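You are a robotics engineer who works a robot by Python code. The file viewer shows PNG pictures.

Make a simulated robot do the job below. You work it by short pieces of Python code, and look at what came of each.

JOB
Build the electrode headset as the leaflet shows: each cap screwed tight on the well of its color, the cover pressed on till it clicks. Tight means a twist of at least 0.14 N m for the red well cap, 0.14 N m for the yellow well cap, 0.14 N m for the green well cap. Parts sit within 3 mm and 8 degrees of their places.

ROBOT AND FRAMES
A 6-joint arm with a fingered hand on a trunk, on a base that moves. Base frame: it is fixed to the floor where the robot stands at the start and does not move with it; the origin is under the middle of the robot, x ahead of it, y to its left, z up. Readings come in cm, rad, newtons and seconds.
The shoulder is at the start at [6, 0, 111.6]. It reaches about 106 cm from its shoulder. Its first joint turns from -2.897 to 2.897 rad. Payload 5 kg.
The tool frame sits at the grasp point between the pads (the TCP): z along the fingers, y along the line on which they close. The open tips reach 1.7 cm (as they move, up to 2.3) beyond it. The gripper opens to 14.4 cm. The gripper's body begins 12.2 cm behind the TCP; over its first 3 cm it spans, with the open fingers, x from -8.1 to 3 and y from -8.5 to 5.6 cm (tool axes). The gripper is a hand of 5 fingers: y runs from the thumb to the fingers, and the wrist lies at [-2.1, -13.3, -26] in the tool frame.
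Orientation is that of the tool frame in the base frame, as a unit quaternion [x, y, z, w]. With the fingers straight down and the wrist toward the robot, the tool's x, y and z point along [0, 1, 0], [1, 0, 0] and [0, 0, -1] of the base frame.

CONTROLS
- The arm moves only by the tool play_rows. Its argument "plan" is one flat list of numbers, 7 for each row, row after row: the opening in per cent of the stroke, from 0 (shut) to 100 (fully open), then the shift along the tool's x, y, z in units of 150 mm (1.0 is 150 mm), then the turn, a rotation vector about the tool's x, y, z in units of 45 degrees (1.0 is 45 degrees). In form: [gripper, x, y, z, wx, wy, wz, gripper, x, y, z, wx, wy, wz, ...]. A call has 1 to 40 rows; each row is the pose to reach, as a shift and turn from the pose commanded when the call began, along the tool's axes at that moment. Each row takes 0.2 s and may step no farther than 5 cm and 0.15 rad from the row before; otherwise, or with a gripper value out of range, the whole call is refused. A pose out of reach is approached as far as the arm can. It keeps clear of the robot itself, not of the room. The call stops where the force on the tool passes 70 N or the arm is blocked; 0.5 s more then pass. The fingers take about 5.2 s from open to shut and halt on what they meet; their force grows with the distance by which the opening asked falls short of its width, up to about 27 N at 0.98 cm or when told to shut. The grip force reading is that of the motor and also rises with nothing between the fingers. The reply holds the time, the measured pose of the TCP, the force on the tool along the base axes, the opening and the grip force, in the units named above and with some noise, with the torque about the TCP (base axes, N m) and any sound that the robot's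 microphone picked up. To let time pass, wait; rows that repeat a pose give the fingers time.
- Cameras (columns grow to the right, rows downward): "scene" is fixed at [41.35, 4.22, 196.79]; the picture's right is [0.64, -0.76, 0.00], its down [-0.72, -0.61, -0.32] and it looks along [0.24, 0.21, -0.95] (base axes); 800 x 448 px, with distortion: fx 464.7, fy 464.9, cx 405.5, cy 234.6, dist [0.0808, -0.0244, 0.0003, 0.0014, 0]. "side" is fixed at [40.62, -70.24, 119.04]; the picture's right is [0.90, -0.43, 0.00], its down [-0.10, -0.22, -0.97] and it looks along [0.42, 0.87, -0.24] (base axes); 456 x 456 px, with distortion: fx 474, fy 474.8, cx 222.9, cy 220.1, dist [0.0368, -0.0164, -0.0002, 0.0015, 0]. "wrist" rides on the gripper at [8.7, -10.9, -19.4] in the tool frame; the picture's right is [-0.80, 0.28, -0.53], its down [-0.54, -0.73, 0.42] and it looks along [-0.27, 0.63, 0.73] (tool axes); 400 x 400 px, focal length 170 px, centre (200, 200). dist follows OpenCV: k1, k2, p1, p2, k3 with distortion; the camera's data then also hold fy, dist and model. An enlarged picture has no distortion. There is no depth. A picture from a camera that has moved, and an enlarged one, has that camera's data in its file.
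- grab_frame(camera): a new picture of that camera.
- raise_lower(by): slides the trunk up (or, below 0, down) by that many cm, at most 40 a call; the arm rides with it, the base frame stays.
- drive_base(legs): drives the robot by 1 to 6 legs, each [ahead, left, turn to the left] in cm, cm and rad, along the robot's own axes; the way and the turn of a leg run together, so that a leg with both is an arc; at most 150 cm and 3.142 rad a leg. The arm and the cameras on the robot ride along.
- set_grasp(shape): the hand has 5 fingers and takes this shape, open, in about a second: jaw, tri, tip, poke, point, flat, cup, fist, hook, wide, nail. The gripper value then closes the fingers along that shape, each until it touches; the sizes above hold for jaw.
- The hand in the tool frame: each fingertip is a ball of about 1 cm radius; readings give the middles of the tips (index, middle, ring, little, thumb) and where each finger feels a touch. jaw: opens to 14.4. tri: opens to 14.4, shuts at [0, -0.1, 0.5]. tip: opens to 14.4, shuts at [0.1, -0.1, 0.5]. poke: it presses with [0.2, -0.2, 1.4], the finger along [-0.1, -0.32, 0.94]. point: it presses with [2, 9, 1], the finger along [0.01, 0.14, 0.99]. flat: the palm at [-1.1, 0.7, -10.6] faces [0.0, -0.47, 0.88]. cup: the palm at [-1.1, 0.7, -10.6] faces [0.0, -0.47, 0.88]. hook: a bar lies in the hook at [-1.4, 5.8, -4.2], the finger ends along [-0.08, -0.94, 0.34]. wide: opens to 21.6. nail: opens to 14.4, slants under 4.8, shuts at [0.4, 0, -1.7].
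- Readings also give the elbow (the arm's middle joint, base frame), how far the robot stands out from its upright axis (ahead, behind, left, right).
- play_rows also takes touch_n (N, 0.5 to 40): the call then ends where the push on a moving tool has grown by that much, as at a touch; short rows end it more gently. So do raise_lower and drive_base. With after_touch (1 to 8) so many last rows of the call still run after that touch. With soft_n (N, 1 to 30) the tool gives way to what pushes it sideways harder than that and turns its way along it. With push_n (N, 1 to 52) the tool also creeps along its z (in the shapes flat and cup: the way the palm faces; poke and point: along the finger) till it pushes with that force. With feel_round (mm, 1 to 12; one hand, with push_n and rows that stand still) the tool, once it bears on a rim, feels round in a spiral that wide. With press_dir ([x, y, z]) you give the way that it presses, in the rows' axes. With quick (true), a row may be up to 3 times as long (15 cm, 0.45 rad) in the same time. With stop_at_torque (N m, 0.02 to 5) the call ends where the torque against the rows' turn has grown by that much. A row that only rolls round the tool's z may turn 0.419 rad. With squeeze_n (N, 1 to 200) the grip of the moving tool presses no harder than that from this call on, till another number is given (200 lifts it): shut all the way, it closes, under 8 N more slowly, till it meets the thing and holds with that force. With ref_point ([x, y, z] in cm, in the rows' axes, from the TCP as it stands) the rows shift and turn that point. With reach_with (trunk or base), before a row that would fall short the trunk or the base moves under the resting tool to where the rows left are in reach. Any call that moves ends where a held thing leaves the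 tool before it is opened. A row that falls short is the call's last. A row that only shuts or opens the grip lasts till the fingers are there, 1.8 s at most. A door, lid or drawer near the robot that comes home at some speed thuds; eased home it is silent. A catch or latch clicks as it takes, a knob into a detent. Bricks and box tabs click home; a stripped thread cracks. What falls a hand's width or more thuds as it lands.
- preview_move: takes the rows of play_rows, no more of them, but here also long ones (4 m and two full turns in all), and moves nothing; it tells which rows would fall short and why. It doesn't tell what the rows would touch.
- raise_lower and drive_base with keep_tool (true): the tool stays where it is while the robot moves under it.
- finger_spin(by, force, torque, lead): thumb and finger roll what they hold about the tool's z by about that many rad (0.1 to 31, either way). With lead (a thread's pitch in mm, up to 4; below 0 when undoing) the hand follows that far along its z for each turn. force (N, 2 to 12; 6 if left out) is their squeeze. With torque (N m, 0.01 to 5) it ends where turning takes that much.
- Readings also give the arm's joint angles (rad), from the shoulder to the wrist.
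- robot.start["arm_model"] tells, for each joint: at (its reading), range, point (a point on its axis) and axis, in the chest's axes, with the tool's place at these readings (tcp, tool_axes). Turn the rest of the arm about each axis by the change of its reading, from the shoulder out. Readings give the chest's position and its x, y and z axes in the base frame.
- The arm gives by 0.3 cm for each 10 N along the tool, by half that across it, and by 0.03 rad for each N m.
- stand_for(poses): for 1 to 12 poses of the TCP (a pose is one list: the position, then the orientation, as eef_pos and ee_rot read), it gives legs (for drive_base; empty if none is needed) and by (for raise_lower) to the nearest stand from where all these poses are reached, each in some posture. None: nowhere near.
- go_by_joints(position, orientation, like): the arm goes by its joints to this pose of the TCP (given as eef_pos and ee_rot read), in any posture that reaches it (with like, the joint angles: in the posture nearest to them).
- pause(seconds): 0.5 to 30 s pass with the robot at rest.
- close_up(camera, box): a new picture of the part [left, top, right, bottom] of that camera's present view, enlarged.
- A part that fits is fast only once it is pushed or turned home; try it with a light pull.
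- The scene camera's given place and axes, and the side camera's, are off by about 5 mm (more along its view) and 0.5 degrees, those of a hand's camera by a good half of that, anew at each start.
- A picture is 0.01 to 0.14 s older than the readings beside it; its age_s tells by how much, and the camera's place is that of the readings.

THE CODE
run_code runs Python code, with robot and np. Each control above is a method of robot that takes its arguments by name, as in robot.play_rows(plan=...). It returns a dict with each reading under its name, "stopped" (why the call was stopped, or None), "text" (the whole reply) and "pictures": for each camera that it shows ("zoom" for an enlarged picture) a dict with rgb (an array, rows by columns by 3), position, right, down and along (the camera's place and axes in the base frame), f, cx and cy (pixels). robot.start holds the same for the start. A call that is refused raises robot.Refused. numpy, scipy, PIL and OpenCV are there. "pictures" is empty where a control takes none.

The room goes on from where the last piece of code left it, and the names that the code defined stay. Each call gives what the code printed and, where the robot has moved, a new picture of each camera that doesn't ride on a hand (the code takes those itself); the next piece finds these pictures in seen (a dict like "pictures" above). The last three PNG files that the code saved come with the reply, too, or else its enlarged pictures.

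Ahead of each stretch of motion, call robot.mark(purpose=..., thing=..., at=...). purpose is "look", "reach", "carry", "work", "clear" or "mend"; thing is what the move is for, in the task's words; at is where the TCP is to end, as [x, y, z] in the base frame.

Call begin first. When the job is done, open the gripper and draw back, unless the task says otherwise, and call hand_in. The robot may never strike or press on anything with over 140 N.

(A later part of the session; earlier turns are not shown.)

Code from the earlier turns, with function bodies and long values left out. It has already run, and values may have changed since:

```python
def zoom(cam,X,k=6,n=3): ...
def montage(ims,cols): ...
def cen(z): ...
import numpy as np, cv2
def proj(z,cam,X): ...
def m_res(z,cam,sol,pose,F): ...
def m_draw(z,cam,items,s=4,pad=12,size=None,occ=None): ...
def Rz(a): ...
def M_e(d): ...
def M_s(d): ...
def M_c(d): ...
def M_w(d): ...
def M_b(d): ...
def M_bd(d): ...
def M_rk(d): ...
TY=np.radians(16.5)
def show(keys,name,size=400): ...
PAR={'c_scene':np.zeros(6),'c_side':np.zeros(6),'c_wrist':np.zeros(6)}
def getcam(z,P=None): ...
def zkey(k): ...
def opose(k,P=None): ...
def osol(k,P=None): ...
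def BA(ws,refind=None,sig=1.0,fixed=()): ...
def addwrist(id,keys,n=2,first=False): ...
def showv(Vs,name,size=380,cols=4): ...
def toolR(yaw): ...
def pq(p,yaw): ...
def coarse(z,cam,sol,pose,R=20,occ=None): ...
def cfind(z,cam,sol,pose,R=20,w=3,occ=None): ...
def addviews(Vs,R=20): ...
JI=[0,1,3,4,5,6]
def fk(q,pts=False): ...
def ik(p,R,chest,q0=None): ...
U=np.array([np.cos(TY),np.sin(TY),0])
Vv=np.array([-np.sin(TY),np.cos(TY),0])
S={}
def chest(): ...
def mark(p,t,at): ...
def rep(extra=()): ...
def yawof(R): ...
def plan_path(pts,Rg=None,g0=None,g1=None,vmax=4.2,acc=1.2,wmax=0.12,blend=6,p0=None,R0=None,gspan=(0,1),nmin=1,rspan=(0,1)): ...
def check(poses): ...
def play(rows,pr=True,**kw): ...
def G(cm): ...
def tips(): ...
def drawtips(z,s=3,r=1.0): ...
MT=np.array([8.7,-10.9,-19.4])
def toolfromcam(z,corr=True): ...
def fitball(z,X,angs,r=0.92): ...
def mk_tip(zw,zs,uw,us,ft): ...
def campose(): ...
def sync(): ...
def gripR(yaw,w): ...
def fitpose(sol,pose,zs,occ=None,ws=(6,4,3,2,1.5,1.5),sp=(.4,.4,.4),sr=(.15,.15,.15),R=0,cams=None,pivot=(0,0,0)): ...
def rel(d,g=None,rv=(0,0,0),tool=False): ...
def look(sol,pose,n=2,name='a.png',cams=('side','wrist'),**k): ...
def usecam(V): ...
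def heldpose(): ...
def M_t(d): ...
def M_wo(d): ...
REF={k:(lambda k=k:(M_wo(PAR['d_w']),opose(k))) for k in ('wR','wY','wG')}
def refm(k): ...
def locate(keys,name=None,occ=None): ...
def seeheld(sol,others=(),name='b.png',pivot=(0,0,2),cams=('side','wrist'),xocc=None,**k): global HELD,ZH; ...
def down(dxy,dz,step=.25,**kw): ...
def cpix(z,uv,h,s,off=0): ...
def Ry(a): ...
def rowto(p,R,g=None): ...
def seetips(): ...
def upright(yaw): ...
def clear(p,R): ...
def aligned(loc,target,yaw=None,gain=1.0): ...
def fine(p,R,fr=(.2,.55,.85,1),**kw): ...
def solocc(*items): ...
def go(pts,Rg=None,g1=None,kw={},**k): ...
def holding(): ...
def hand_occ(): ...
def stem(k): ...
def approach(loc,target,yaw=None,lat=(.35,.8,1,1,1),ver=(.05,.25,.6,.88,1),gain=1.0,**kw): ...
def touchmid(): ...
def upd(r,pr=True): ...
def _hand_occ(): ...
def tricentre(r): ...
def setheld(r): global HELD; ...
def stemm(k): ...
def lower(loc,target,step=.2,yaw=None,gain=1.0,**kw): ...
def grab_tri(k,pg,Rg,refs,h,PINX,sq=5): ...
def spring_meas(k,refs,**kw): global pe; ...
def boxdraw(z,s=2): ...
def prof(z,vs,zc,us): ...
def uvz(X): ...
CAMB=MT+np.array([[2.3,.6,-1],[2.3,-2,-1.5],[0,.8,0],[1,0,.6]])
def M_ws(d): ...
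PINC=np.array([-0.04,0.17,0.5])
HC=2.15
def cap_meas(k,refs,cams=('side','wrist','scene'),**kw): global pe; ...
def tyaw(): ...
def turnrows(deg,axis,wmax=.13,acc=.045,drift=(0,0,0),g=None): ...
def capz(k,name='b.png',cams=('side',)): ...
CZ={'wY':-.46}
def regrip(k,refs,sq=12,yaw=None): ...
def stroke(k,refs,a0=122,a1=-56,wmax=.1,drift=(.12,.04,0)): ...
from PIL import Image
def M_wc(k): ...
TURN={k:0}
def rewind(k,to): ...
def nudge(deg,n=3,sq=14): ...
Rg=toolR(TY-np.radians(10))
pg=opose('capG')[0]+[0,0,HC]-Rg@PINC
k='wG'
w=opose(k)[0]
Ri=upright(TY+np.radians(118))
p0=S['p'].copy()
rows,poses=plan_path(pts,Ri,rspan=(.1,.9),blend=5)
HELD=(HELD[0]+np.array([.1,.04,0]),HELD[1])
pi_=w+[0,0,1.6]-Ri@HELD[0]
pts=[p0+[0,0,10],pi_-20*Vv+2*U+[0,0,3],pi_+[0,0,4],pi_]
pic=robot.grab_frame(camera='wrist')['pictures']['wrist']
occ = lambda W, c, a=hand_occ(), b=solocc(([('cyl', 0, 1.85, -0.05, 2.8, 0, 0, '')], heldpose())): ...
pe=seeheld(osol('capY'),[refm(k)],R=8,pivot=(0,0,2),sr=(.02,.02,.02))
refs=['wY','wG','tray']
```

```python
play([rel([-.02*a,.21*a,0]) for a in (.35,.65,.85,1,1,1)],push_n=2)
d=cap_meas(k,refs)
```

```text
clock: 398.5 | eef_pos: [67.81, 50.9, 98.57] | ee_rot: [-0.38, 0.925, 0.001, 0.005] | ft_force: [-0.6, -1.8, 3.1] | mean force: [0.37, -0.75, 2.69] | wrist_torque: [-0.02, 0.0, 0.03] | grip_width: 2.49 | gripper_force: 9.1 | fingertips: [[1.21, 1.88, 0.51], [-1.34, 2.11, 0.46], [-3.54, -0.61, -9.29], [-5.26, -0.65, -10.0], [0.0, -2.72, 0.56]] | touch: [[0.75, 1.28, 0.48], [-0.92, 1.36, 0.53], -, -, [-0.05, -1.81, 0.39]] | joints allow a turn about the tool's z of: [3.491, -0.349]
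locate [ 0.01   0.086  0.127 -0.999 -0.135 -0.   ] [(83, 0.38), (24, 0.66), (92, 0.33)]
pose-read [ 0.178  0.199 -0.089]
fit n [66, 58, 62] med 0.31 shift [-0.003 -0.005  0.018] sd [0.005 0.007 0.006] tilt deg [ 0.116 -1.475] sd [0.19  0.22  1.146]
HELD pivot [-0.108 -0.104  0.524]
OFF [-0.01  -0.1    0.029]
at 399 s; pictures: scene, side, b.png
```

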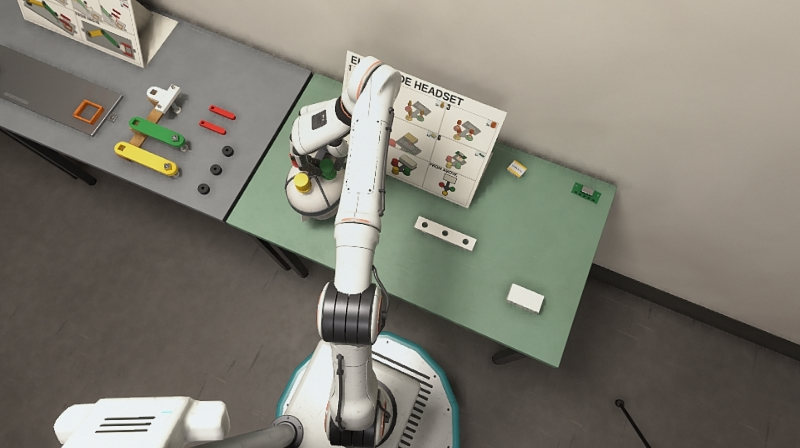

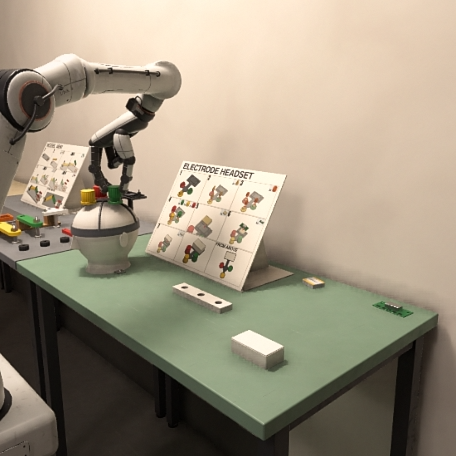

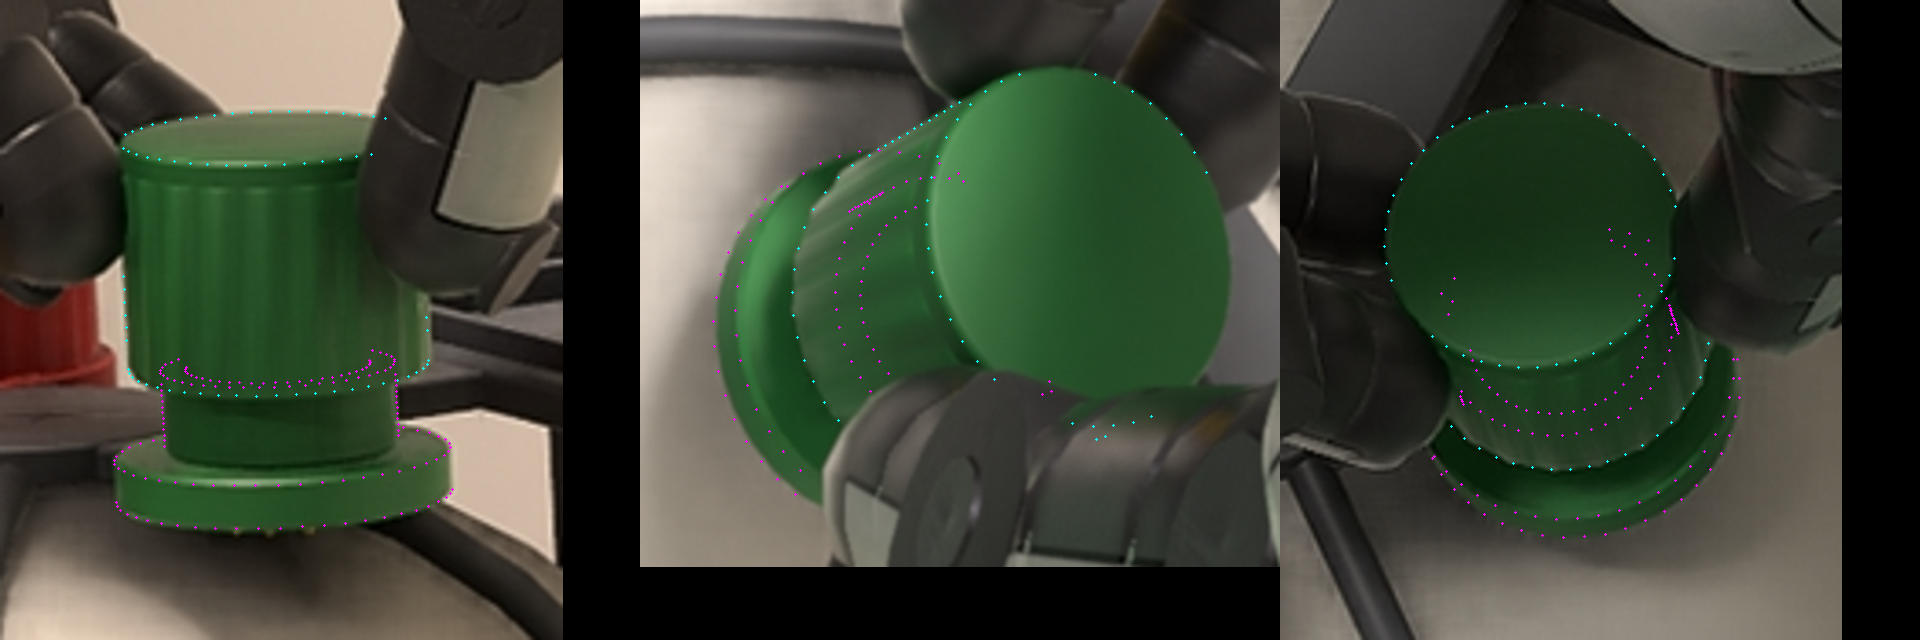

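```python
play([rel([0,.13*a,0]) for a in (.4,.75,1,1,1,1)],push_n=2)
d=cap_meas(k,refs)
```

```text
clock: 400.0 | eef_pos: [67.75, 51.21, 98.31] | ee_rot: [-0.38, 0.925, 0.001, 0.004] | ft_force: [1.3, -0.4, -0.9] | mean force: [0.43, -0.05, -0.44] | wrist_torque: [-0.01, 0.02, 0.0] | grip_width: 2.61 | gripper_force: 6.4 | fingertips: [[1.21, 1.95, 0.57], [-1.34, 2.11, 0.46], [-3.54, -0.61, -9.29], [-5.26, -0.65, -10.0], [-0.06, -2.68, 0.42]] | touch: [[0.64, 1.28, 0.41], [-0.92, 1.41, 0.41], -, -, [0.03, -1.9, 0.4]] | joints allow a turn about the tool's z of: [3.491, -0.349]
locate [ 0.059 -0.021  0.05   0.588  0.69  -0.162] [(85, 0.34), (28, 0.6), (93, 0.34)]
pose-read [ 0.205  0.073 -0.115]
fit n [69, 57, 62] med 0.33 shift [ 0.016  0.004 -0.012] sd [0.005 0.007 0.006] tilt deg [ 0.539 -0.473] sd [0.193 0.221 1.146]
HELD pivot [-0.122 -0.113  0.536]
OFF [-0.042  0.053 -0.269]
at 400 s; pictures: scene, side, b.png
```

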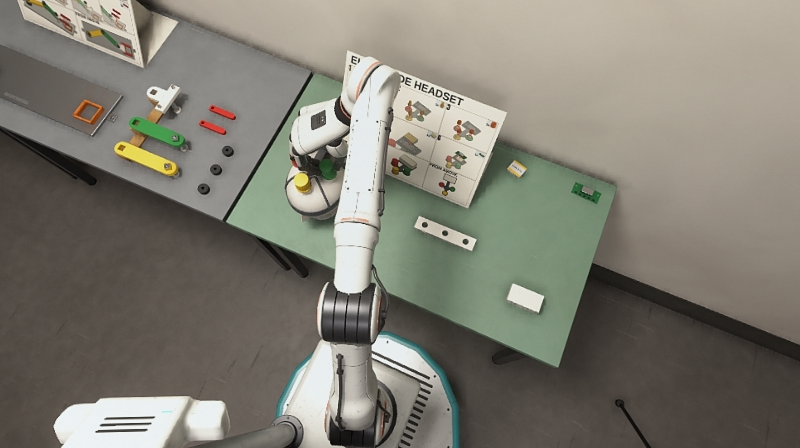

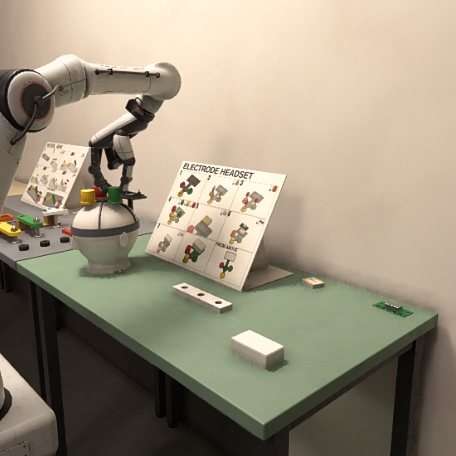

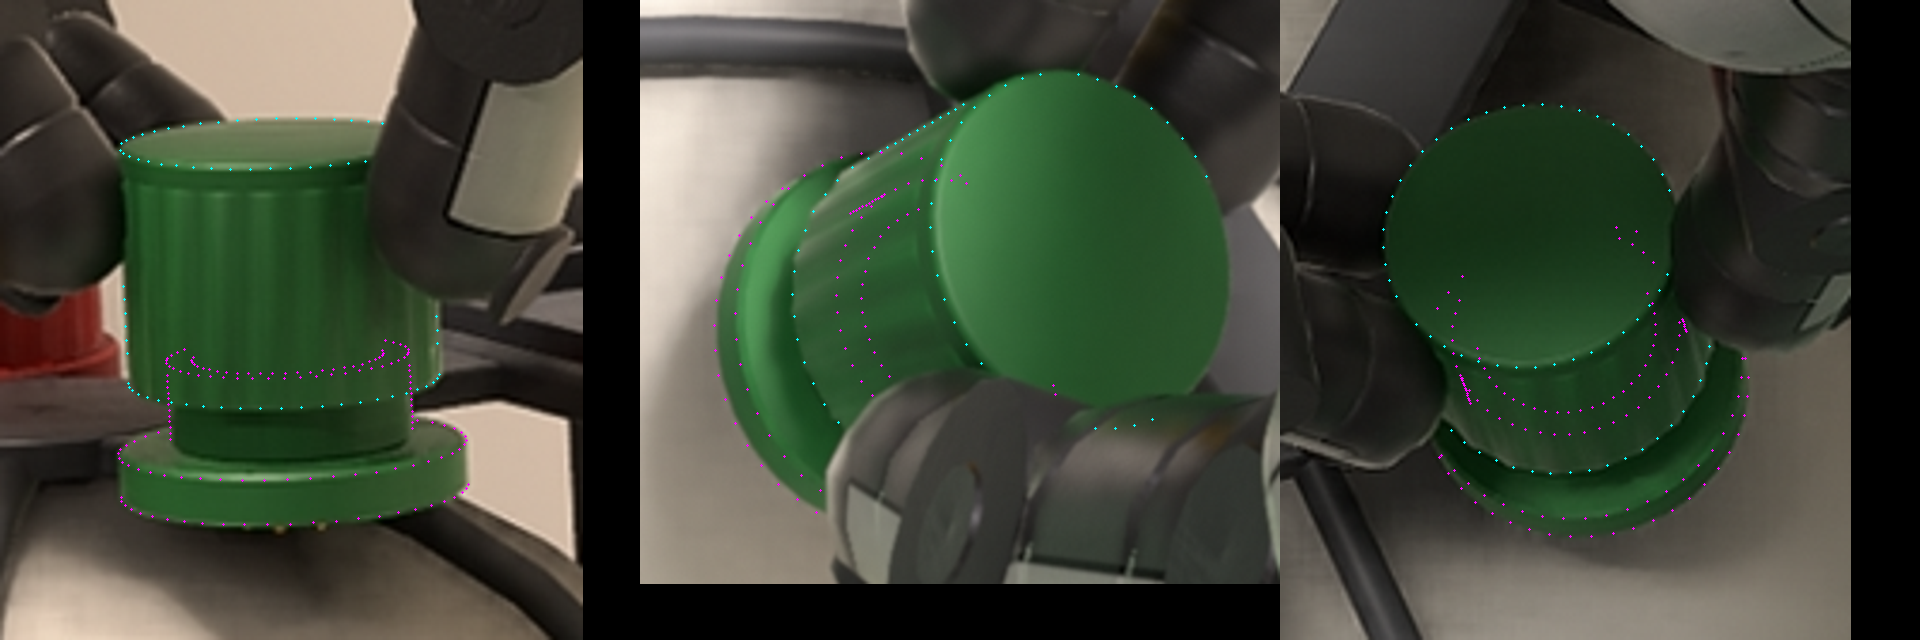

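```python
mark('work','green well cap',S['p']+[0,0,-.7])
CZ[k]=-.34;TURN[k]=0
y0=tyaw()
rows=[rel([0,0,0])]*3+turnrows(-64-y0,w,wmax=.115,drift=(.14,.0,0));print(len(rows))
pv=robot.preview_move(plan=[float(x) for x in np.ravel(rows)])['text'];print(pv);assert pv.startswith('every row')
play(rows,push_n=3,stop_at_torque=.12,squeeze_n=11)
sync();TURN[k]+=y0-tyaw();CZ[k]=-.44;capz(k);print(tyaw(),TURN,S['joint angles'])
```

```text
33
every row is in reach
fingertips at the last pose, as now bent (base frame): [[70.5, 50.5, 97.8], [68.8, 48.7, 97.8], [65.4, 49.2, 107.6], [64.0, 48.1, 108.3], [66.5, 53.1, 97.9]]
clock: 407.0 | eef_pos: [68.25, 51.3, 98.14] | ee_rot: [0.932, 0.362, -0.003, 0.0] | ft_force: [-0.8, 0.8, 3.1] | wrist_torque: [0.04, 0.03, 0.02] | grip_width: 2.4 | gripper_force: 11.3 | fingertips: [[1.2, 1.88, 0.6], [-1.13, 2.0, 0.49], [-3.54, -0.61, -9.29], [-5.26, -0.65, -10.0], [-0.06, -2.68, 0.42]] | touch: [[0.83, 1.2, 0.58], [-0.83, 1.37, 0.46], -, -, [0.0, -1.91, 0.4]] | joints allow a turn about the tool's z of: [0.349, -3.491]
cam-read [ 0.09  -0.029 -0.045] [ 0.601 -0.716  1.542]
fit n [66] med 0.42 shift [-0.008  0.    -0.   ] sd [0.01  0.02  0.008] tilt deg [-0.111 -0.638] sd [0.305 0.335 0.573]
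cap bottom -0.44
-64.10878560810517 {'wR': np.float64(1068.956270417947), 'wG': np.float64(182.3287792312527)} [-0.789, 0.358, 0.0, 1.213, -1.403, 2.218, 1.054]
at 407 s; pictures: scene, side, b.png
```

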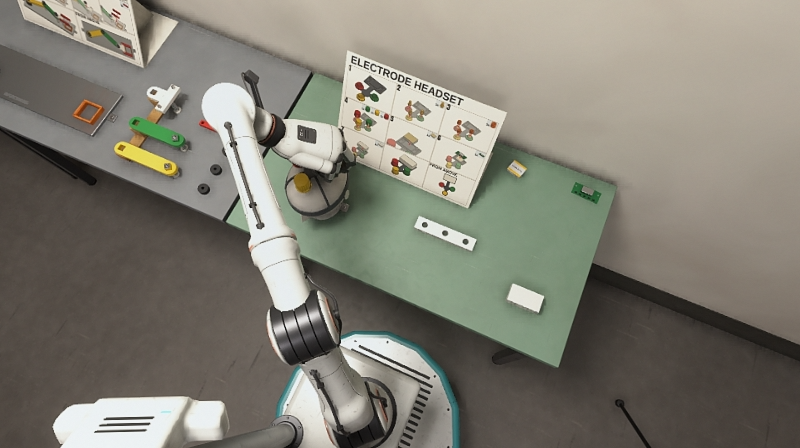

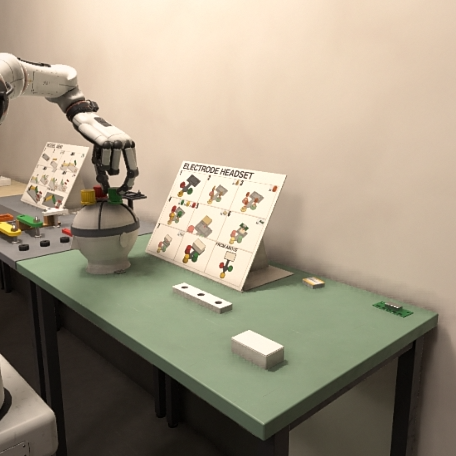

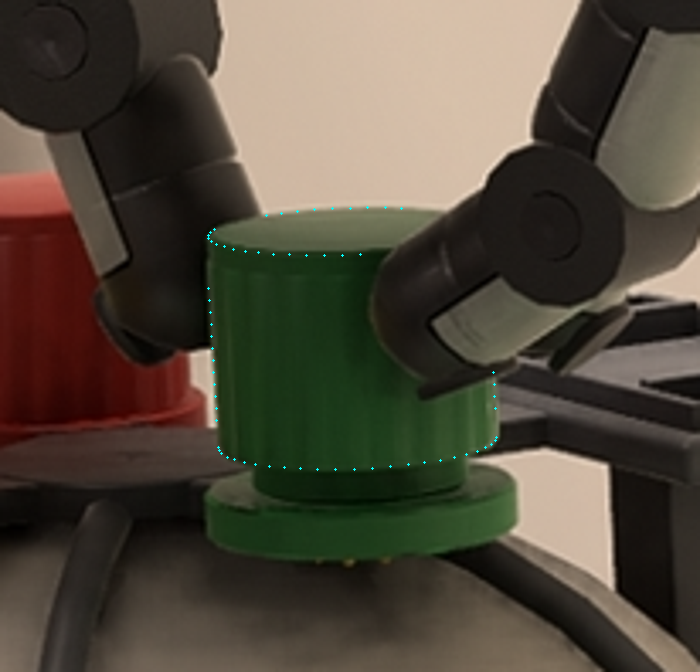

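```python
RB=np.array([-.02,-.2,.2])
st=stroke(k,refs,a0=116,a1=-65,wmax=.125,drift=(.18,.08,0));TURN[k]+=116-tyaw();print(TURN,st)
```

```text
clock: 412.6 | eef_pos: [68.28, 50.87, 98.06] | ee_rot: [-0.363, 0.932, 0.001, -0.003] | ft_force: [0.5, -0.2, 0.6] | wrist_torque: [0.01, 0.01, 0.02] | grip_width: 4.35 | gripper_force: 0.0 | fingertips: [[1.22, 3.09, 0.67], [-1.17, 3.18, 0.62], [-3.56, -1.01, -7.93], [-5.08, -1.19, -8.8], [-0.07, -3.23, 0.43]] | joints allow a turn about the tool's z of: [3.491, -0.349]
locate [-0.003  0.046  0.008 -0.693 -0.403 -0.008] [(88, 0.24), (33, 0.42), (16, 1.11)]
pose-read [ 0.23  0.12 -0.11]
regrip err [ 0.33  -0.156 -0.19 ]
clock: 414.2 | eef_pos: [68.03, 50.92, 98.38] | ee_rot: [-0.362, 0.932, 0.0, -0.004] | ft_force: [-1.1, -0.2, 0.3] | wrist_torque: [-0.02, 0.0, -0.01] | grip_width: 2.69 | gripper_force: 9.9 | fingertips: [[1.3, 2.2, 0.53], [-1.25, 2.39, 0.56], [-3.61, -0.96, -8.66], [-5.12, -1.01, -9.56], [0.0, -2.5, 0.39]] | touch: [[0.83, 1.39, 0.44], [-0.95, 1.67, 0.43], -, -, [0.01, -1.61, 0.29]] | joints allow a turn about the tool's z of: [3.491, -0.349]
clock: 420.4 | eef_pos: [68.09, 51.36, 98.17] | ee_rot: [0.935, 0.354, -0.002, 0.0] | ft_force: [3.0, 2.3, 1.4] | wrist_torque: [0.06, 0.01, 0.03] | grip_width: 2.64 | gripper_force: 9.8 | fingertips: [[1.19, 2.03, 0.62], [-1.34, 2.32, 0.56], [-3.53, -0.55, -9.29], [-5.21, -0.86, -9.99], [0.0, -2.5, 0.39]] | touch: [[0.74, 1.49, 0.55], [-0.94, 1.62, 0.38], -, -, [-0.01, -1.62, 0.4]] | joints allow a turn about the tool's z of: [0.349, -3.491]
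cam-read [-0.03   0.061 -0.142] [ 3.258 -0.694  1.842]
fit n [65] med 0.5 shift [-0.009  0.001  0.011] sd [0.01  0.02  0.009] tilt deg [ 0.333 -0.389] sd [0.307 0.317 0.573]
cap bottom -0.531
yaw -65.1 

{'wR': np.float64(1068.956270417947), 'wG': np.float64(363.42903777278593)} None
at 420 s; pictures: scene, side, b.png
```

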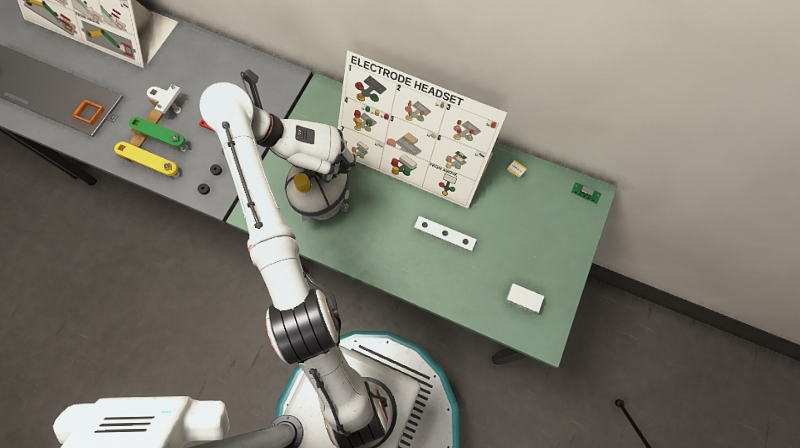

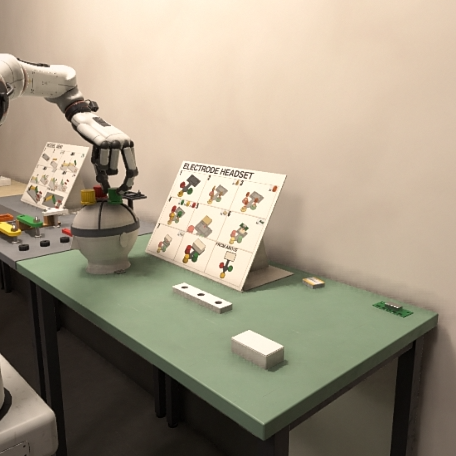

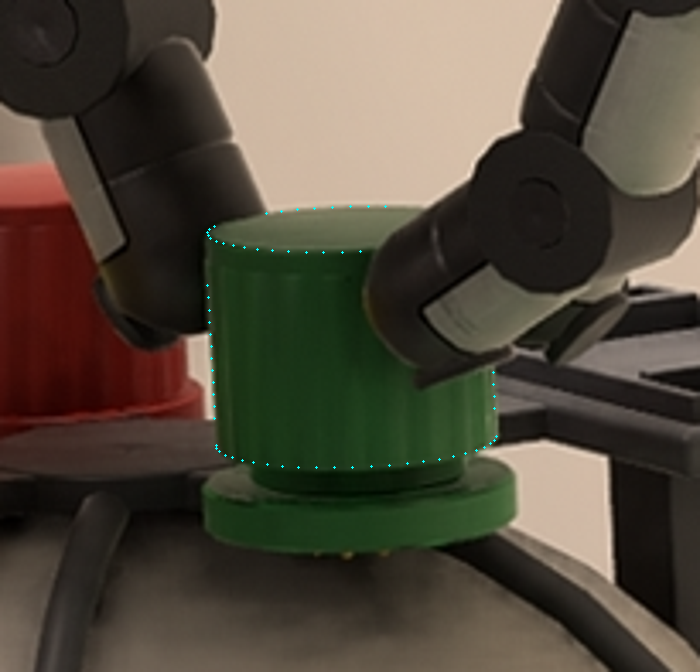

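```python
RB=np.array([-.12,-.2,.25])
for i in range(3):
    st=stroke(k,refs,a0=116,a1=-65,wmax=.125 if i<2 else .11,drift=(.23,.12,0));TURN[k]+=116-tyaw();print(TURN,st)
    if st: break
```

```text
clock: 425.4 | eef_pos: [68.1, 51.11, 98.3] | ee_rot: [-0.364, 0.931, 0.001, -0.001] | ft_force: [-0.5, 0.3, 0.2] | wrist_torque: [-0.01, -0.02, -0.06] | grip_width: 4.51 | gripper_force: 0.1 | fingertips: [[1.31, 3.22, 0.53], [-1.31, 3.12, 0.54], [-3.51, -1.01, -7.86], [-5.17, -1.11, -8.76], [-0.07, -3.28, 0.48]] | joints allow a turn about the tool's z of: [3.491, -0.349]
locate [ 0.044  0.045  0.119 -0.529  0.388 -1.585] [(89, 0.31), (33, 0.66), (23, 0.71)]
pose-read [ 0.103  0.096 -0.141]
regrip err [0.023 0.059 0.109]
clock: 427.7 | eef_pos: [67.94, 51.02, 98.14] | ee_rot: [-0.364, 0.931, 0.0, -0.004] | ft_force: [-0.3, -0.3, 0.1] | wrist_torque: [-0.02, -0.02, 0.0] | grip_width: 2.71 | gripper_force: 7.1 | fingertips: [[1.18, 2.0, 0.62], [-1.25, 2.37, 0.5], [-3.48, -1.01, -8.64], [-5.12, -0.87, -9.35], [0.0, -2.54, 0.37]] | touch: [[0.75, 1.33, 0.57], [-0.91, 1.54, 0.41], -, -, [-0.01, -1.76, 0.31]] | joints allow a turn about the tool's z of: [3.491, -0.349]
clock: 433.7 | eef_pos: [68.12, 51.32, 97.95] | ee_rot: [0.936, 0.352, 0.003, 0.001] | ft_force: [1.8, -1.9, 2.1] | wrist_torque: [-0.05, -0.08, 0.03] | grip_width: 2.78 | gripper_force: 9.8 | fingertips: [[1.25, 1.99, 0.51], [-1.18, 2.33, 0.53], [-3.6, -0.68, -9.33], [-5.33, -0.83, -9.91], [-0.01, -2.56, 0.32]] | touch: [[0.87, 1.4, 0.56], [-0.92, 1.57, 0.47], -, -, [-0.02, -1.67, 0.35]] | joints allow a turn about the tool's z of: [0.349, -3.491]
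cam-read [ 0.1    0.158 -0.102] [ 4.468 -3.034  2.138]
fit n [67] med 0.29 shift [-0.006 -0.     0.01 ] sd [0.011 0.02  0.008] tilt deg [ 0.214 -0.044] sd [0.279 0.301 0.573]
cap bottom -0.623
yaw -65.4 

{'wR': np.float64(1068.956270417947), 'wG': np.float64(544.7952536573298)} None
clock: 438.4 | eef_pos: [68.02, 51.32, 97.95] | ee_rot: [-0.364, 0.931, 0.001, -0.003] | ft_force: [0.0, 0.3, -0.2] | wrist_torque: [-0.04, 0.0, 0.03] | grip_width: 4.52 | gripper_force: 0.1 | fingertips: [[1.21, 3.14, 0.62], [-1.2, 3.12, 0.48], [-3.52, -0.97, -7.77], [-5.24, -1.09, -8.81], [0.02, -3.2, 0.32]] | joints allow a turn about the tool's z of: [3.491, -0.349]
locate [ 0.026  0.013  0.013  0.032 -0.108 -1.978] [(91, 0.23), (29, 0.7), (23, 0.48)]
pose-read [ 0.156  0.113 -0.174]
regrip err [-0.005  0.286 -0.181]
clock: 440.3 | eef_pos: [67.74, 50.96, 98.15] | ee_rot: [-0.364, 0.931, 0.0, -0.004] | ft_force: [-1.2, 1.6, 0.2] | wrist_torque: [0.02, 0.02, -0.02] | grip_width: 2.74 | gripper_force: 7.2 | fingertips: [[1.21, 2.08, 0.58], [-1.2, 2.34, 0.44], [-3.52, -1.17, -8.58], [-5.05, -1.05, -9.5], [-0.02, -2.56, 0.36]] | touch: [[0.81, 1.48, 0.55], [-0.84, 1.61, 0.36], -, -, [-0.02, -1.72, 0.41]] | joints allow a turn about the tool's z of: [3.491, -0.349]
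clock: 446.2 | eef_pos: [68.18, 51.31, 97.94] | ee_rot: [0.934, 0.356, -0.001, 0.0] | ft_force: [2.1, 3.6, 1.3] | wrist_torque: [-0.03, 0.01, 0.0] | grip_width: 2.74 | gripper_force: 9.6 | fingertips: [[1.33, 1.96, 0.5], [-1.27, 2.17, 0.53], [-3.52, -0.7, -9.38], [-5.22, -0.78, -10.0], [-0.02, -2.56, 0.36]] | touch: [[0.79, 1.28, 0.45], [-0.92, 1.58, 0.54], -, -, [0.0, -1.69, 0.32]] | joints allow a turn about the tool's z of: [0.349, -3.491]
cam-read [ 0.116  0.07  -0.151] [-0.594  0.649  0.547]
fit n [65] med 0.44 shift [-0.011  0.001 -0.007] sd [0.01  0.02  0.009] tilt deg [-0.129 -0.313] sd [0.309 0.318 0.573]
cap bottom -0.732
yaw -64.8 

{'wR': np.float64(1068.956270417947), 'wG': np.float64(725.5878877706812)} None
clock: 451.7 | eef_pos: [68.08, 51.2, 98.1] | ee_rot: [-0.36, 0.933, 0.0, 0.0] | ft_force: [-0.6, 0.4, 0.1] | wrist_torque: [0.03, -0.02, 0.0] | grip_width: 4.47 | gripper_force: 0.0 | fingertips: [[1.32, 3.09, 0.46], [-1.32, 3.17, 0.49], [-3.47, -1.01, -7.82], [-5.19, -1.2, -8.78], [0.01, -3.29, 0.4]] | joints allow a turn about the tool's z of: [3.491, -0.349]
locate [ 0.056  0.112 -0.04  -2.427  1.258  2.249] [(91, 0.31), (34, 0.4), (14, 0.91)]
pose-read [ 0.185  0.027 -0.236]
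regrip err [0.086 0.081 0.016]
clock: 453.6 | eef_pos: [67.74, 50.99, 97.97] | ee_rot: [-0.359, 0.933, -0.002, -0.003] | ft_force: [-1.6, 1.3, 0.6] | wrist_torque: [0.02, -0.02, 0.0] | grip_width: 2.63 | gripper_force: 7.2 | fingertips: [[1.18, 2.07, 0.62], [-1.17, 2.25, 0.5], [-3.51, -0.98, -8.51], [-5.11, -1.05, -9.42], [-0.03, -2.61, 0.41]] | touch: [[0.8, 1.41, 0.5], [-0.89, 1.61, 0.56], -, -, [-0.06, -1.68, 0.41]] | joints allow a turn about the tool's z of: [3.491, -0.349]
clock: 460.2 | eef_pos: [68.14, 51.36, 97.77] | ee_rot: [0.935, 0.356, -0.001, 0.001] | ft_force: [2.6, 1.6, 1.8] | wrist_torque: [-0.08, -0.02, 0.03] | grip_width: 2.57 | gripper_force: 10.1 | fingertips: [[1.3, 2.05, 0.62], [-1.24, 2.31, 0.6], [-3.56, -0.71, -9.28], [-5.18, -0.73, -10.02], [-0.19, -2.58, 0.48]] | touch: [[0.87, 1.37, 0.66], [-0.91, 1.59, 0.45], -, -, [-0.02, -1.72, 0.26]] | joints allow a turn about the tool's z of: [0.349, -3.491]
cam-read [-0.006  0.089 -0.116] [ 1.285 -0.334 -1.122]
fit n [69] med 0.6 shift [-0.007 -0.     0.003] sd [0.011 0.02  0.009] tilt deg [ 0.169 -0.296] sd [0.295 0.333 0.573]
cap bottom -0.83
yaw -64.8 

{'wR': np.float64(1068.956270417947), 'wG': np.float64(906.3544131396048)} None
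at 460 s; pictures: scene, side, b.png
```

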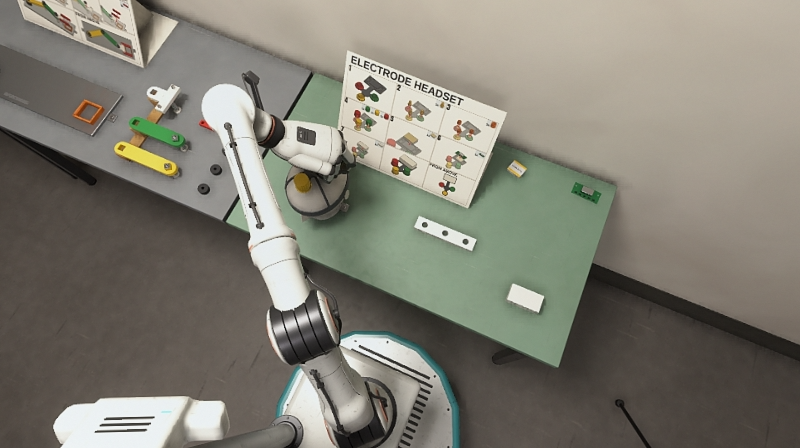

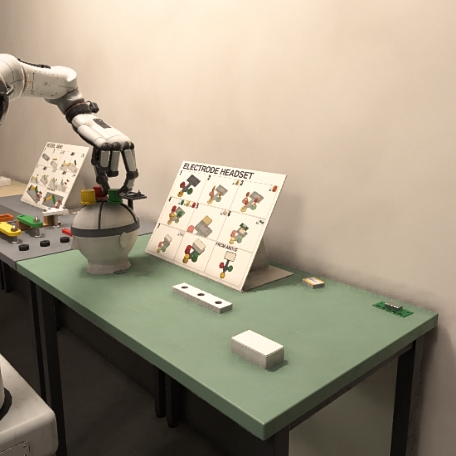

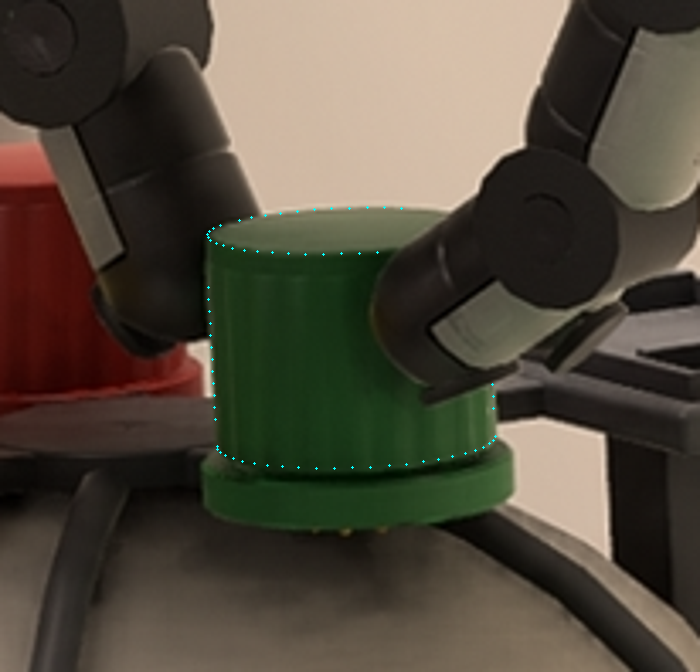

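```python
st=stroke(k,refs,a0=116,a1=-67,wmax=.088,drift=(.28,.15,0));TURN[k]+=116-tyaw();print(TURN,st)
```

```text
clock: 464.9 | eef_pos: [67.91, 51.15, 97.87] | ee_rot: [-0.365, 0.931, 0.0, -0.001] | ft_force: [-0.2, 0.1, 0.3] | wrist_torque: [-0.01, 0.0, -0.01] | grip_width: 4.37 | gripper_force: 0.1 | fingertips: [[1.32, 3.21, 0.62], [-1.22, 3.22, 0.63], [-3.5, -1.03, -7.97], [-5.13, -1.11, -8.82], [-0.02, -3.25, 0.43]] | joints allow a turn about the tool's z of: [3.491, -0.349]
locate [-0.016  0.061 -0.03  -1.728  0.332  2.301] [(84, 0.29), (32, 0.67), (27, 0.29)]
pose-read [ 0.274  0.001 -0.144]
regrip err [ 0.004  0.004 -0.024]
clock: 466.5 | eef_pos: [67.92, 51.15, 97.91] | ee_rot: [-0.364, 0.931, 0.001, -0.004] | ft_force: [-1.2, 0.6, 0.1] | wrist_torque: [0.03, 0.0, 0.04] | grip_width: 2.54 | gripper_force: 7.9 | fingertips: [[1.13, 2.05, 0.59], [-1.29, 2.16, 0.6], [-3.47, -1.01, -8.49], [-5.09, -1.05, -9.35], [0.02, -2.63, 0.29]] | touch: [[0.78, 1.39, 0.52], [-0.92, 1.55, 0.52], -, -, [0.15, -1.73, 0.28]] | joints allow a turn about the tool's z of: [3.491, -0.349]
clock: 474.7 | eef_pos: [68.09, 51.37, 97.78] | ee_rot: [0.933, 0.361, 0.001, 0.0] | ft_force: [-0.6, -0.9, -0.1] | wrist_torque: [-0.08, 0.03, 0.2] | grip_width: 2.47 | gripper_force: 9.6 | fingertips: [[1.26, 1.94, 0.59], [-1.24, 2.41, 0.66], [-3.49, -0.65, -9.32], [-5.24, -0.69, -9.97], [-0.23, -2.5, 0.4]] | touch: [[0.71, 1.38, 0.53], [-1.04, 1.59, 0.64], -, -, [-0.17, -1.72, 0.39]] | joints allow a turn about the tool's z of: [0.349, -3.491] | stopped in row 38: the torque grew by the amount asked; the commanded pose is now the measured one
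cam-read [ 0.041  0.211 -0.107] [1.703 0.059 1.196]
fit n [66] med 0.39 shift [-0.009  0.     0.003] sd [0.01  0.02  0.008] tilt deg [ 0.229 -0.42 ] sd [0.295 0.321 0.573]
cap bottom -0.929
yaw -64.2 

{'wR': np.float64(1068.956270417947), 'wG': np.float64(1086.597002329685)} stopped in row 38: the torque grew by the amount asked; the commanded pose is now the measured one
at 475 s; pictures: scene, side, b.png
```

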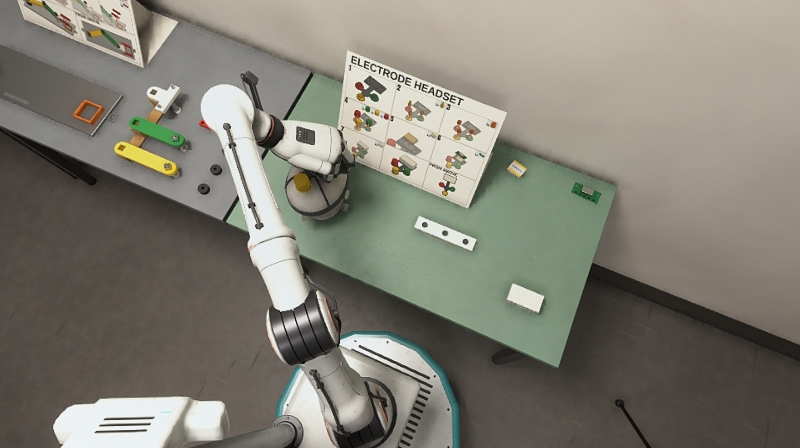

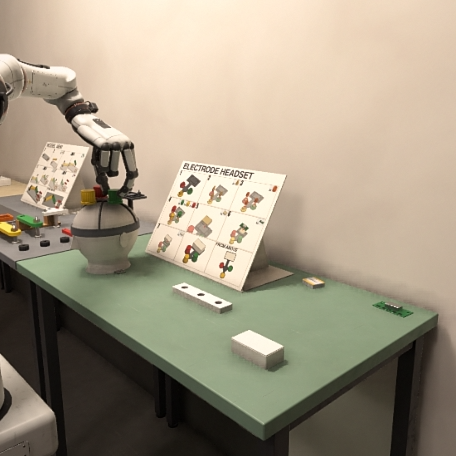

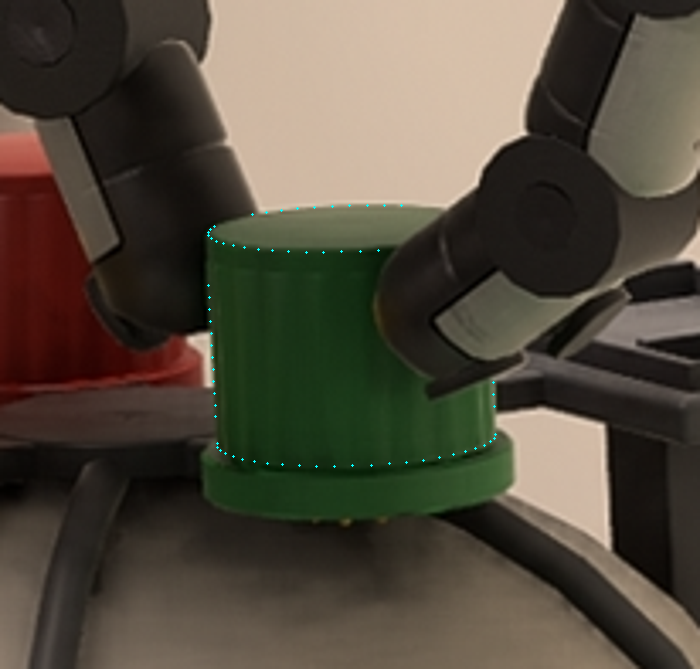

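```python
nudge(3.5,sq=13)
print(tyaw())
REF['wG']=(lambda k='wG':(M_wc(k),opose(k)))
```

```text
clock: 475.6 | eef_pos: [68.23, 51.55, 97.73] | ee_rot: [0.943, 0.333, 0.0, 0.001] | ft_force: [0.5, 0.3, -0.1] | wrist_torque: [-0.09, -0.02, 0.21] | grip_width: 2.38 | gripper_force: 13.1 | fingertips: [[1.33, 1.92, 0.47], [-1.24, 2.41, 0.66], [-3.49, -0.65, -9.32], [-5.24, -0.69, -9.97], [0.13, -2.42, 0.37]] | touch: [[0.71, 1.39, 0.51], [-1.18, 1.69, 0.64], -, -, [-0.13, -1.63, 0.29]] | joints allow a turn about the tool's z of: [0.349, -3.665]
-67.6008264970889
at 476 s; pictures: scene, side
```

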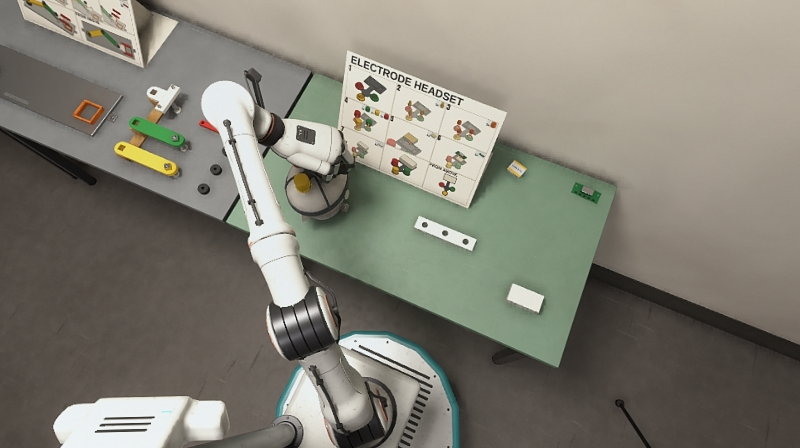

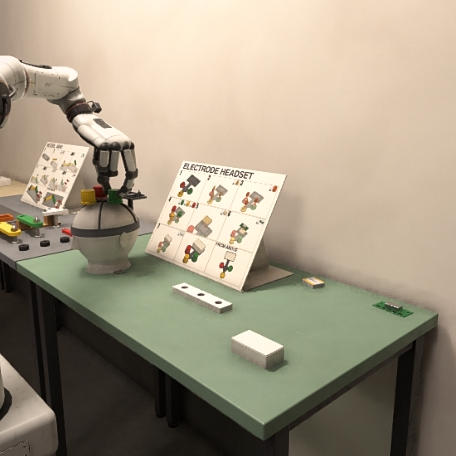

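```python
def fromuvz(a): a=np.array(a,float);return a[0]*U+a[1]*Vv+np.array([0,0,a[2]])
HP=np.array([[-1.3,7.4,-4.6],[-.4,7.4,-4.6],[-2.2,7.4,-4.6],[2.2,5.2,-5],[3,5.6,-12],[-8.1,5.6,-12],[3.4,-8.5,-12],[3.4,-9.4,-18],[3.4,0,-15],[2,-13.3,-26],[4,-12,-23],[7,-12,-22],[1,-5,-3]]+[list(c) for c in CAMB])
def clear(p,R):
    Q=uvz(p+HP@R.T)
    a=np.array([92.1,76.]);b=np.array([107.3,102.7]);e=(b-a)/np.linalg.norm(b-a)
    t=np.clip((Q[:,[0,2]]-a)@e,0,np.linalg.norm(b-a));N=a+t[:,None]*e
    dl=np.sqrt(((Q[:,[0,2]]-N)**2).sum(1)+(Q[:,1]-np.clip(Q[:,1],-4.45,37))**2)
    return round(dl.min(),2),int(dl.argmin()),round(117-Q[:,0].max(),2)
bp,bR=opose('bt');by=np.arctan2(bR[1,0],bR[0,0]);print(uvz(bp),np.degrees(by-TY))
Rg=toolR(by);ZT=PAR['z_table'][0]
PB=np.array([0.,-.03,.4]);pg=bp+[0,0,1.38]-Rg@PB
print('at grasp',clear(pg,Rg),clear(pg-[0,0,.3],Rg))
p0=S['p'].copy();ph=pg+[0,0,2.8]-1.8*U
pts=[p0+[0,0,7],fromuvz([84,5,103]),ph+[0,0,6]-5*U,ph]
rows,poses=plan_path(pts,Rg,g0=G(4.3),g1=G(4.3),rspan=(0.0,.6),blend=6)
print(check(poses))
for p,R in poses: print(uvz(p),round(np.degrees(yawof(R)-TY)),clear(p,R))
print(robot.preview_move(plan=[float(x) for x in rows.ravel()])['text'])
z1=zoom('scene',bp+[-3,3,0],k=5);z2=zoom('side',bp+[0,3,5],k=4)
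montage([Image.fromarray(z1['rgb']),Image.fromarray(z2['rgb'])],2).save('a.png')
```

```text
[[109.156 -12.623  75.991]] -17.340851137834633
at grasp (np.float64(1.75), 15, np.float64(0.87)) (np.float64(1.6), 15, np.float64(0.87))
rows 20 err 0.0 qmin [-0.793 -0.104  1.102 -1.492  0.706 -0.002] qmax [ 0.184  0.581  1.695 -0.312  2.31   1.04 ] step 0.18
1.8132044989937003e-05
[[80.061 30.049 98.531]] -67 (np.float64(20.54), 3, np.float64(30.93))
[[ 80.061  30.049 100.478]] -64 (np.float64(21.36), 3, np.float64(31.52))
[[ 80.197  29.188 103.321]] -60 (np.float64(22.44), 3, np.float64(31.43))
[[ 80.785  25.447 104.357]] -55 (np.float64(22.2), 3, np.float64(30.57))
[[ 81.406  21.496 104.139]] -50 (np.float64(21.34), 3, np.float64(29.72))
[[ 82.027  17.546 103.866]] -46 (np.float64(20.49), 3, np.float64(28.91))
[[ 82.648  13.596 103.594]] -41 (np.float64(19.49), 1, np.float64(28.15))
[[ 83.308   9.657 103.282]] -36 (np.float64(18.39), 1, np.float64(27.4))
[[ 84.517   5.951 102.416]] -31 (np.float64(16.58), 1, np.float64(26.14))
[[ 86.429   2.832 100.816]] -26 (np.float64(13.84), 1, np.float64(24.08))
[[88.804  0.393 98.707]] -21 (np.float64(10.49), 1, np.float64(21.42))
[[91.234 -1.938 96.535]] -17 (np.float64(7.15), 1, np.float64(18.82))
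[[93.665 -4.269 94.363]] -17 (np.float64(4.64), 1, np.float64(16.39))
[[96.095 -6.6   92.191]] -17 (np.float64(2.66), 3, np.float64(13.96))
[[98.526 -8.931 90.019]] -17 (np.float64(3.78), 4, np.float64(11.53))
[[101.014 -11.054  87.711]] -17 (np.float64(5.38), 12, np.float64(9.04))
[[103.623 -12.426  85.018]] -17 (np.float64(4.83), 8, np.float64(6.43))
[[105.625 -12.632  82.682]] -17 (np.float64(4.38), 6, np.float64(4.43))
[[106.871 -12.632  81.187]] -17 (np.float64(3.02), 6, np.float64(3.18))
[[107.384 -12.632  80.571]] -17 (np.float64(2.64), 6, np.float64(2.67))
every row is in reach
fingertips at the last pose, as now bent (base frame): [[108.2, 19.4, 79.9], [108.6, 16.9, 79.8], [105.6, 14.6, 89.7], [105.5, 12.9, 90.4], [103.8, 18.3, 80.0]]
at 476 s; pictures: scene, side, a.png
```

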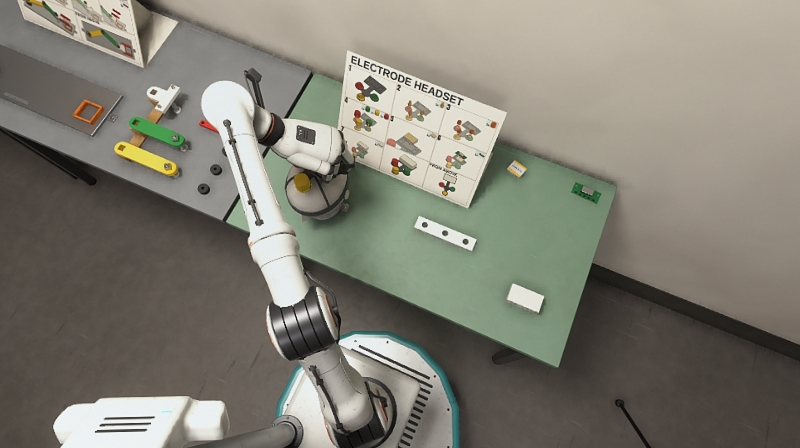

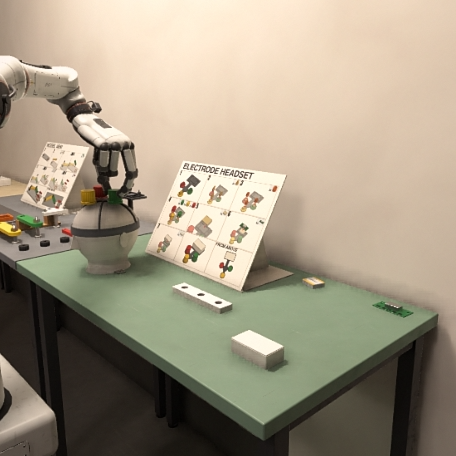

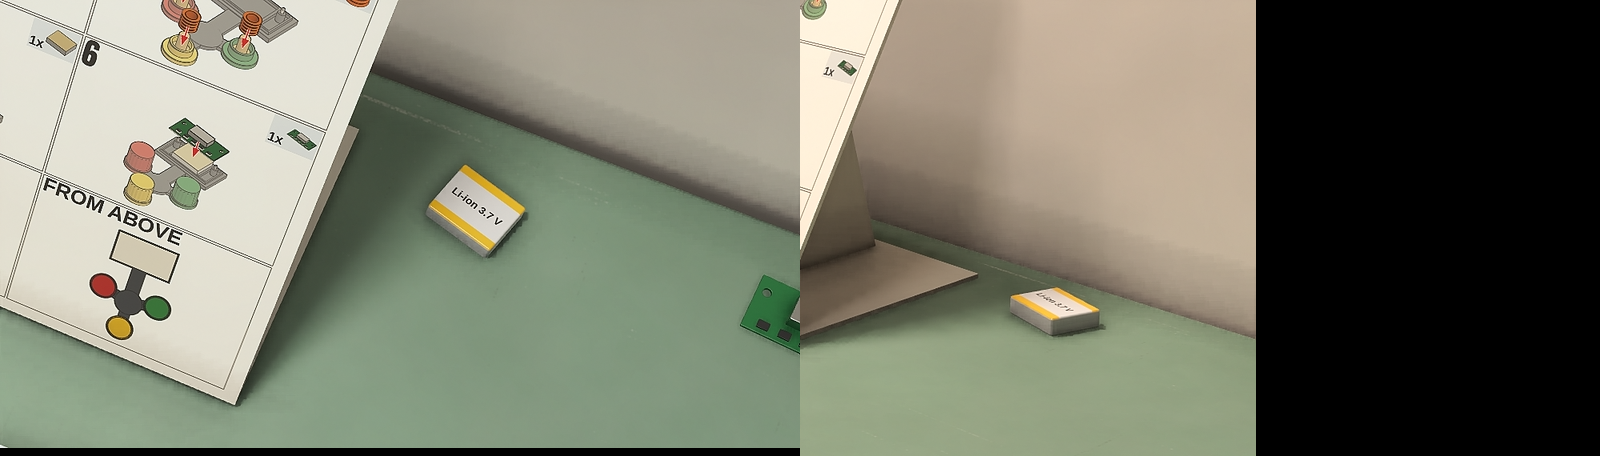

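```python
mark('clear','green well cap',p0+[0,0,7])
play([rel([0,0,0],G(4.3))])
p0=S['p'].copy()
pts=[p0+[0,0,7],fromuvz([85,-4,101]),ph+[0,0,6]-6*U-1*Vv,ph]
rows,poses=plan_path(pts,Rg,rspan=(0.05,.6),blend=7)
print([clear(p,R)[0] for p,R in poses]);assert min(clear(p,R)[0] for p,R in poses[:-3])>3.5
mark('reach','battery',pg)
go(pts,Rg,rspan=(0.05,.6),blend=7)
locate(['bt'],'a.png')
print(S['R'].T@(bp+[0,0,1.38]-S['p']))
z1=zoom('side',S['p']+[0,0,10],k=3.5);z2=zoom('side',S['p']+[2,0,0],k=8);z3=zoom('scene',S['p']+S['R']@MT,k=6)
montage([Image.fromarray(z['rgb']) for z in (z1,z2,z3)],3).save('b.png')
pic=robot.grab_frame(camera='wrist')['pictures']['wrist'];Image.fromarray(pic['rgb']).resize((800,800),Image.LANCZOS).save('c.png')
```

```text
clock: 477.1 | eef_pos: [68.23, 51.43, 97.82] | ee_rot: [0.944, 0.331, 0.0, 0.0] | ft_force: [-0.2, 1.3, -0.5] | mean force: [0.24, 0.27, -0.27] | wrist_torque: [-0.01, -0.02, -0.05] | grip_width: 4.31 | gripper_force: 0.1 | fingertips: [[1.1, 3.02, 0.57], [-1.15, 3.23, 0.6], [-3.55, -0.92, -8.21], [-5.2, -1.11, -8.93], [0.03, -3.29, 0.28]] | joints allow a turn about the tool's z of: [0.349, -3.665]
[np.float64(20.7), np.float64(21.7), np.float64(22.73), np.float64(22.28), np.float64(21.31), np.float64(20.34), np.float64(19.34), np.float64(18.17), np.float64(17.05), np.float64(15.72), np.float64(13.51), np.float64(10.88), np.float64(8.21), np.float64(5.99), np.float64(6.15), np.float64(6.91), np.float64(5.66), np.float64(4.7), np.float64(3.13), np.float64(2.64)]
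rows 20 err 0.0 qmin [-0.788 -0.148  1.063 -1.547  0.706 -0.03 ] qmax [ 0.198  0.582  1.742 -0.297  2.397  1.036] step 0.2
clock: 482.2 | eef_pos: [106.48, 18.21, 80.43] | ee_rot: [0.712, 0.702, 0.001, 0.001] | ft_force: [0.1, -1.2, -0.1] | wrist_torque: [-0.01, 0.01, 0.04] | grip_width: 4.3 | gripper_force: 0.0 | fingertips: [[1.1, 3.02, 0.57], [-1.15, 3.23, 0.6], [-3.38, -1.11, -7.78], [-5.16, -1.21, -8.8], [0.03, -3.29, 0.28]] | joints allow a turn about the tool's z of: [1.396, -1.222]
locate [ 0.008  0.022 -0.    -0.425  0.036 -0.141] [(67, 0.23)]
pose-read [-0.106 -0.008  0.012]
[0.736 1.865 3.066]
at 482 s; pictures: scene, side, a.png, c.png
```

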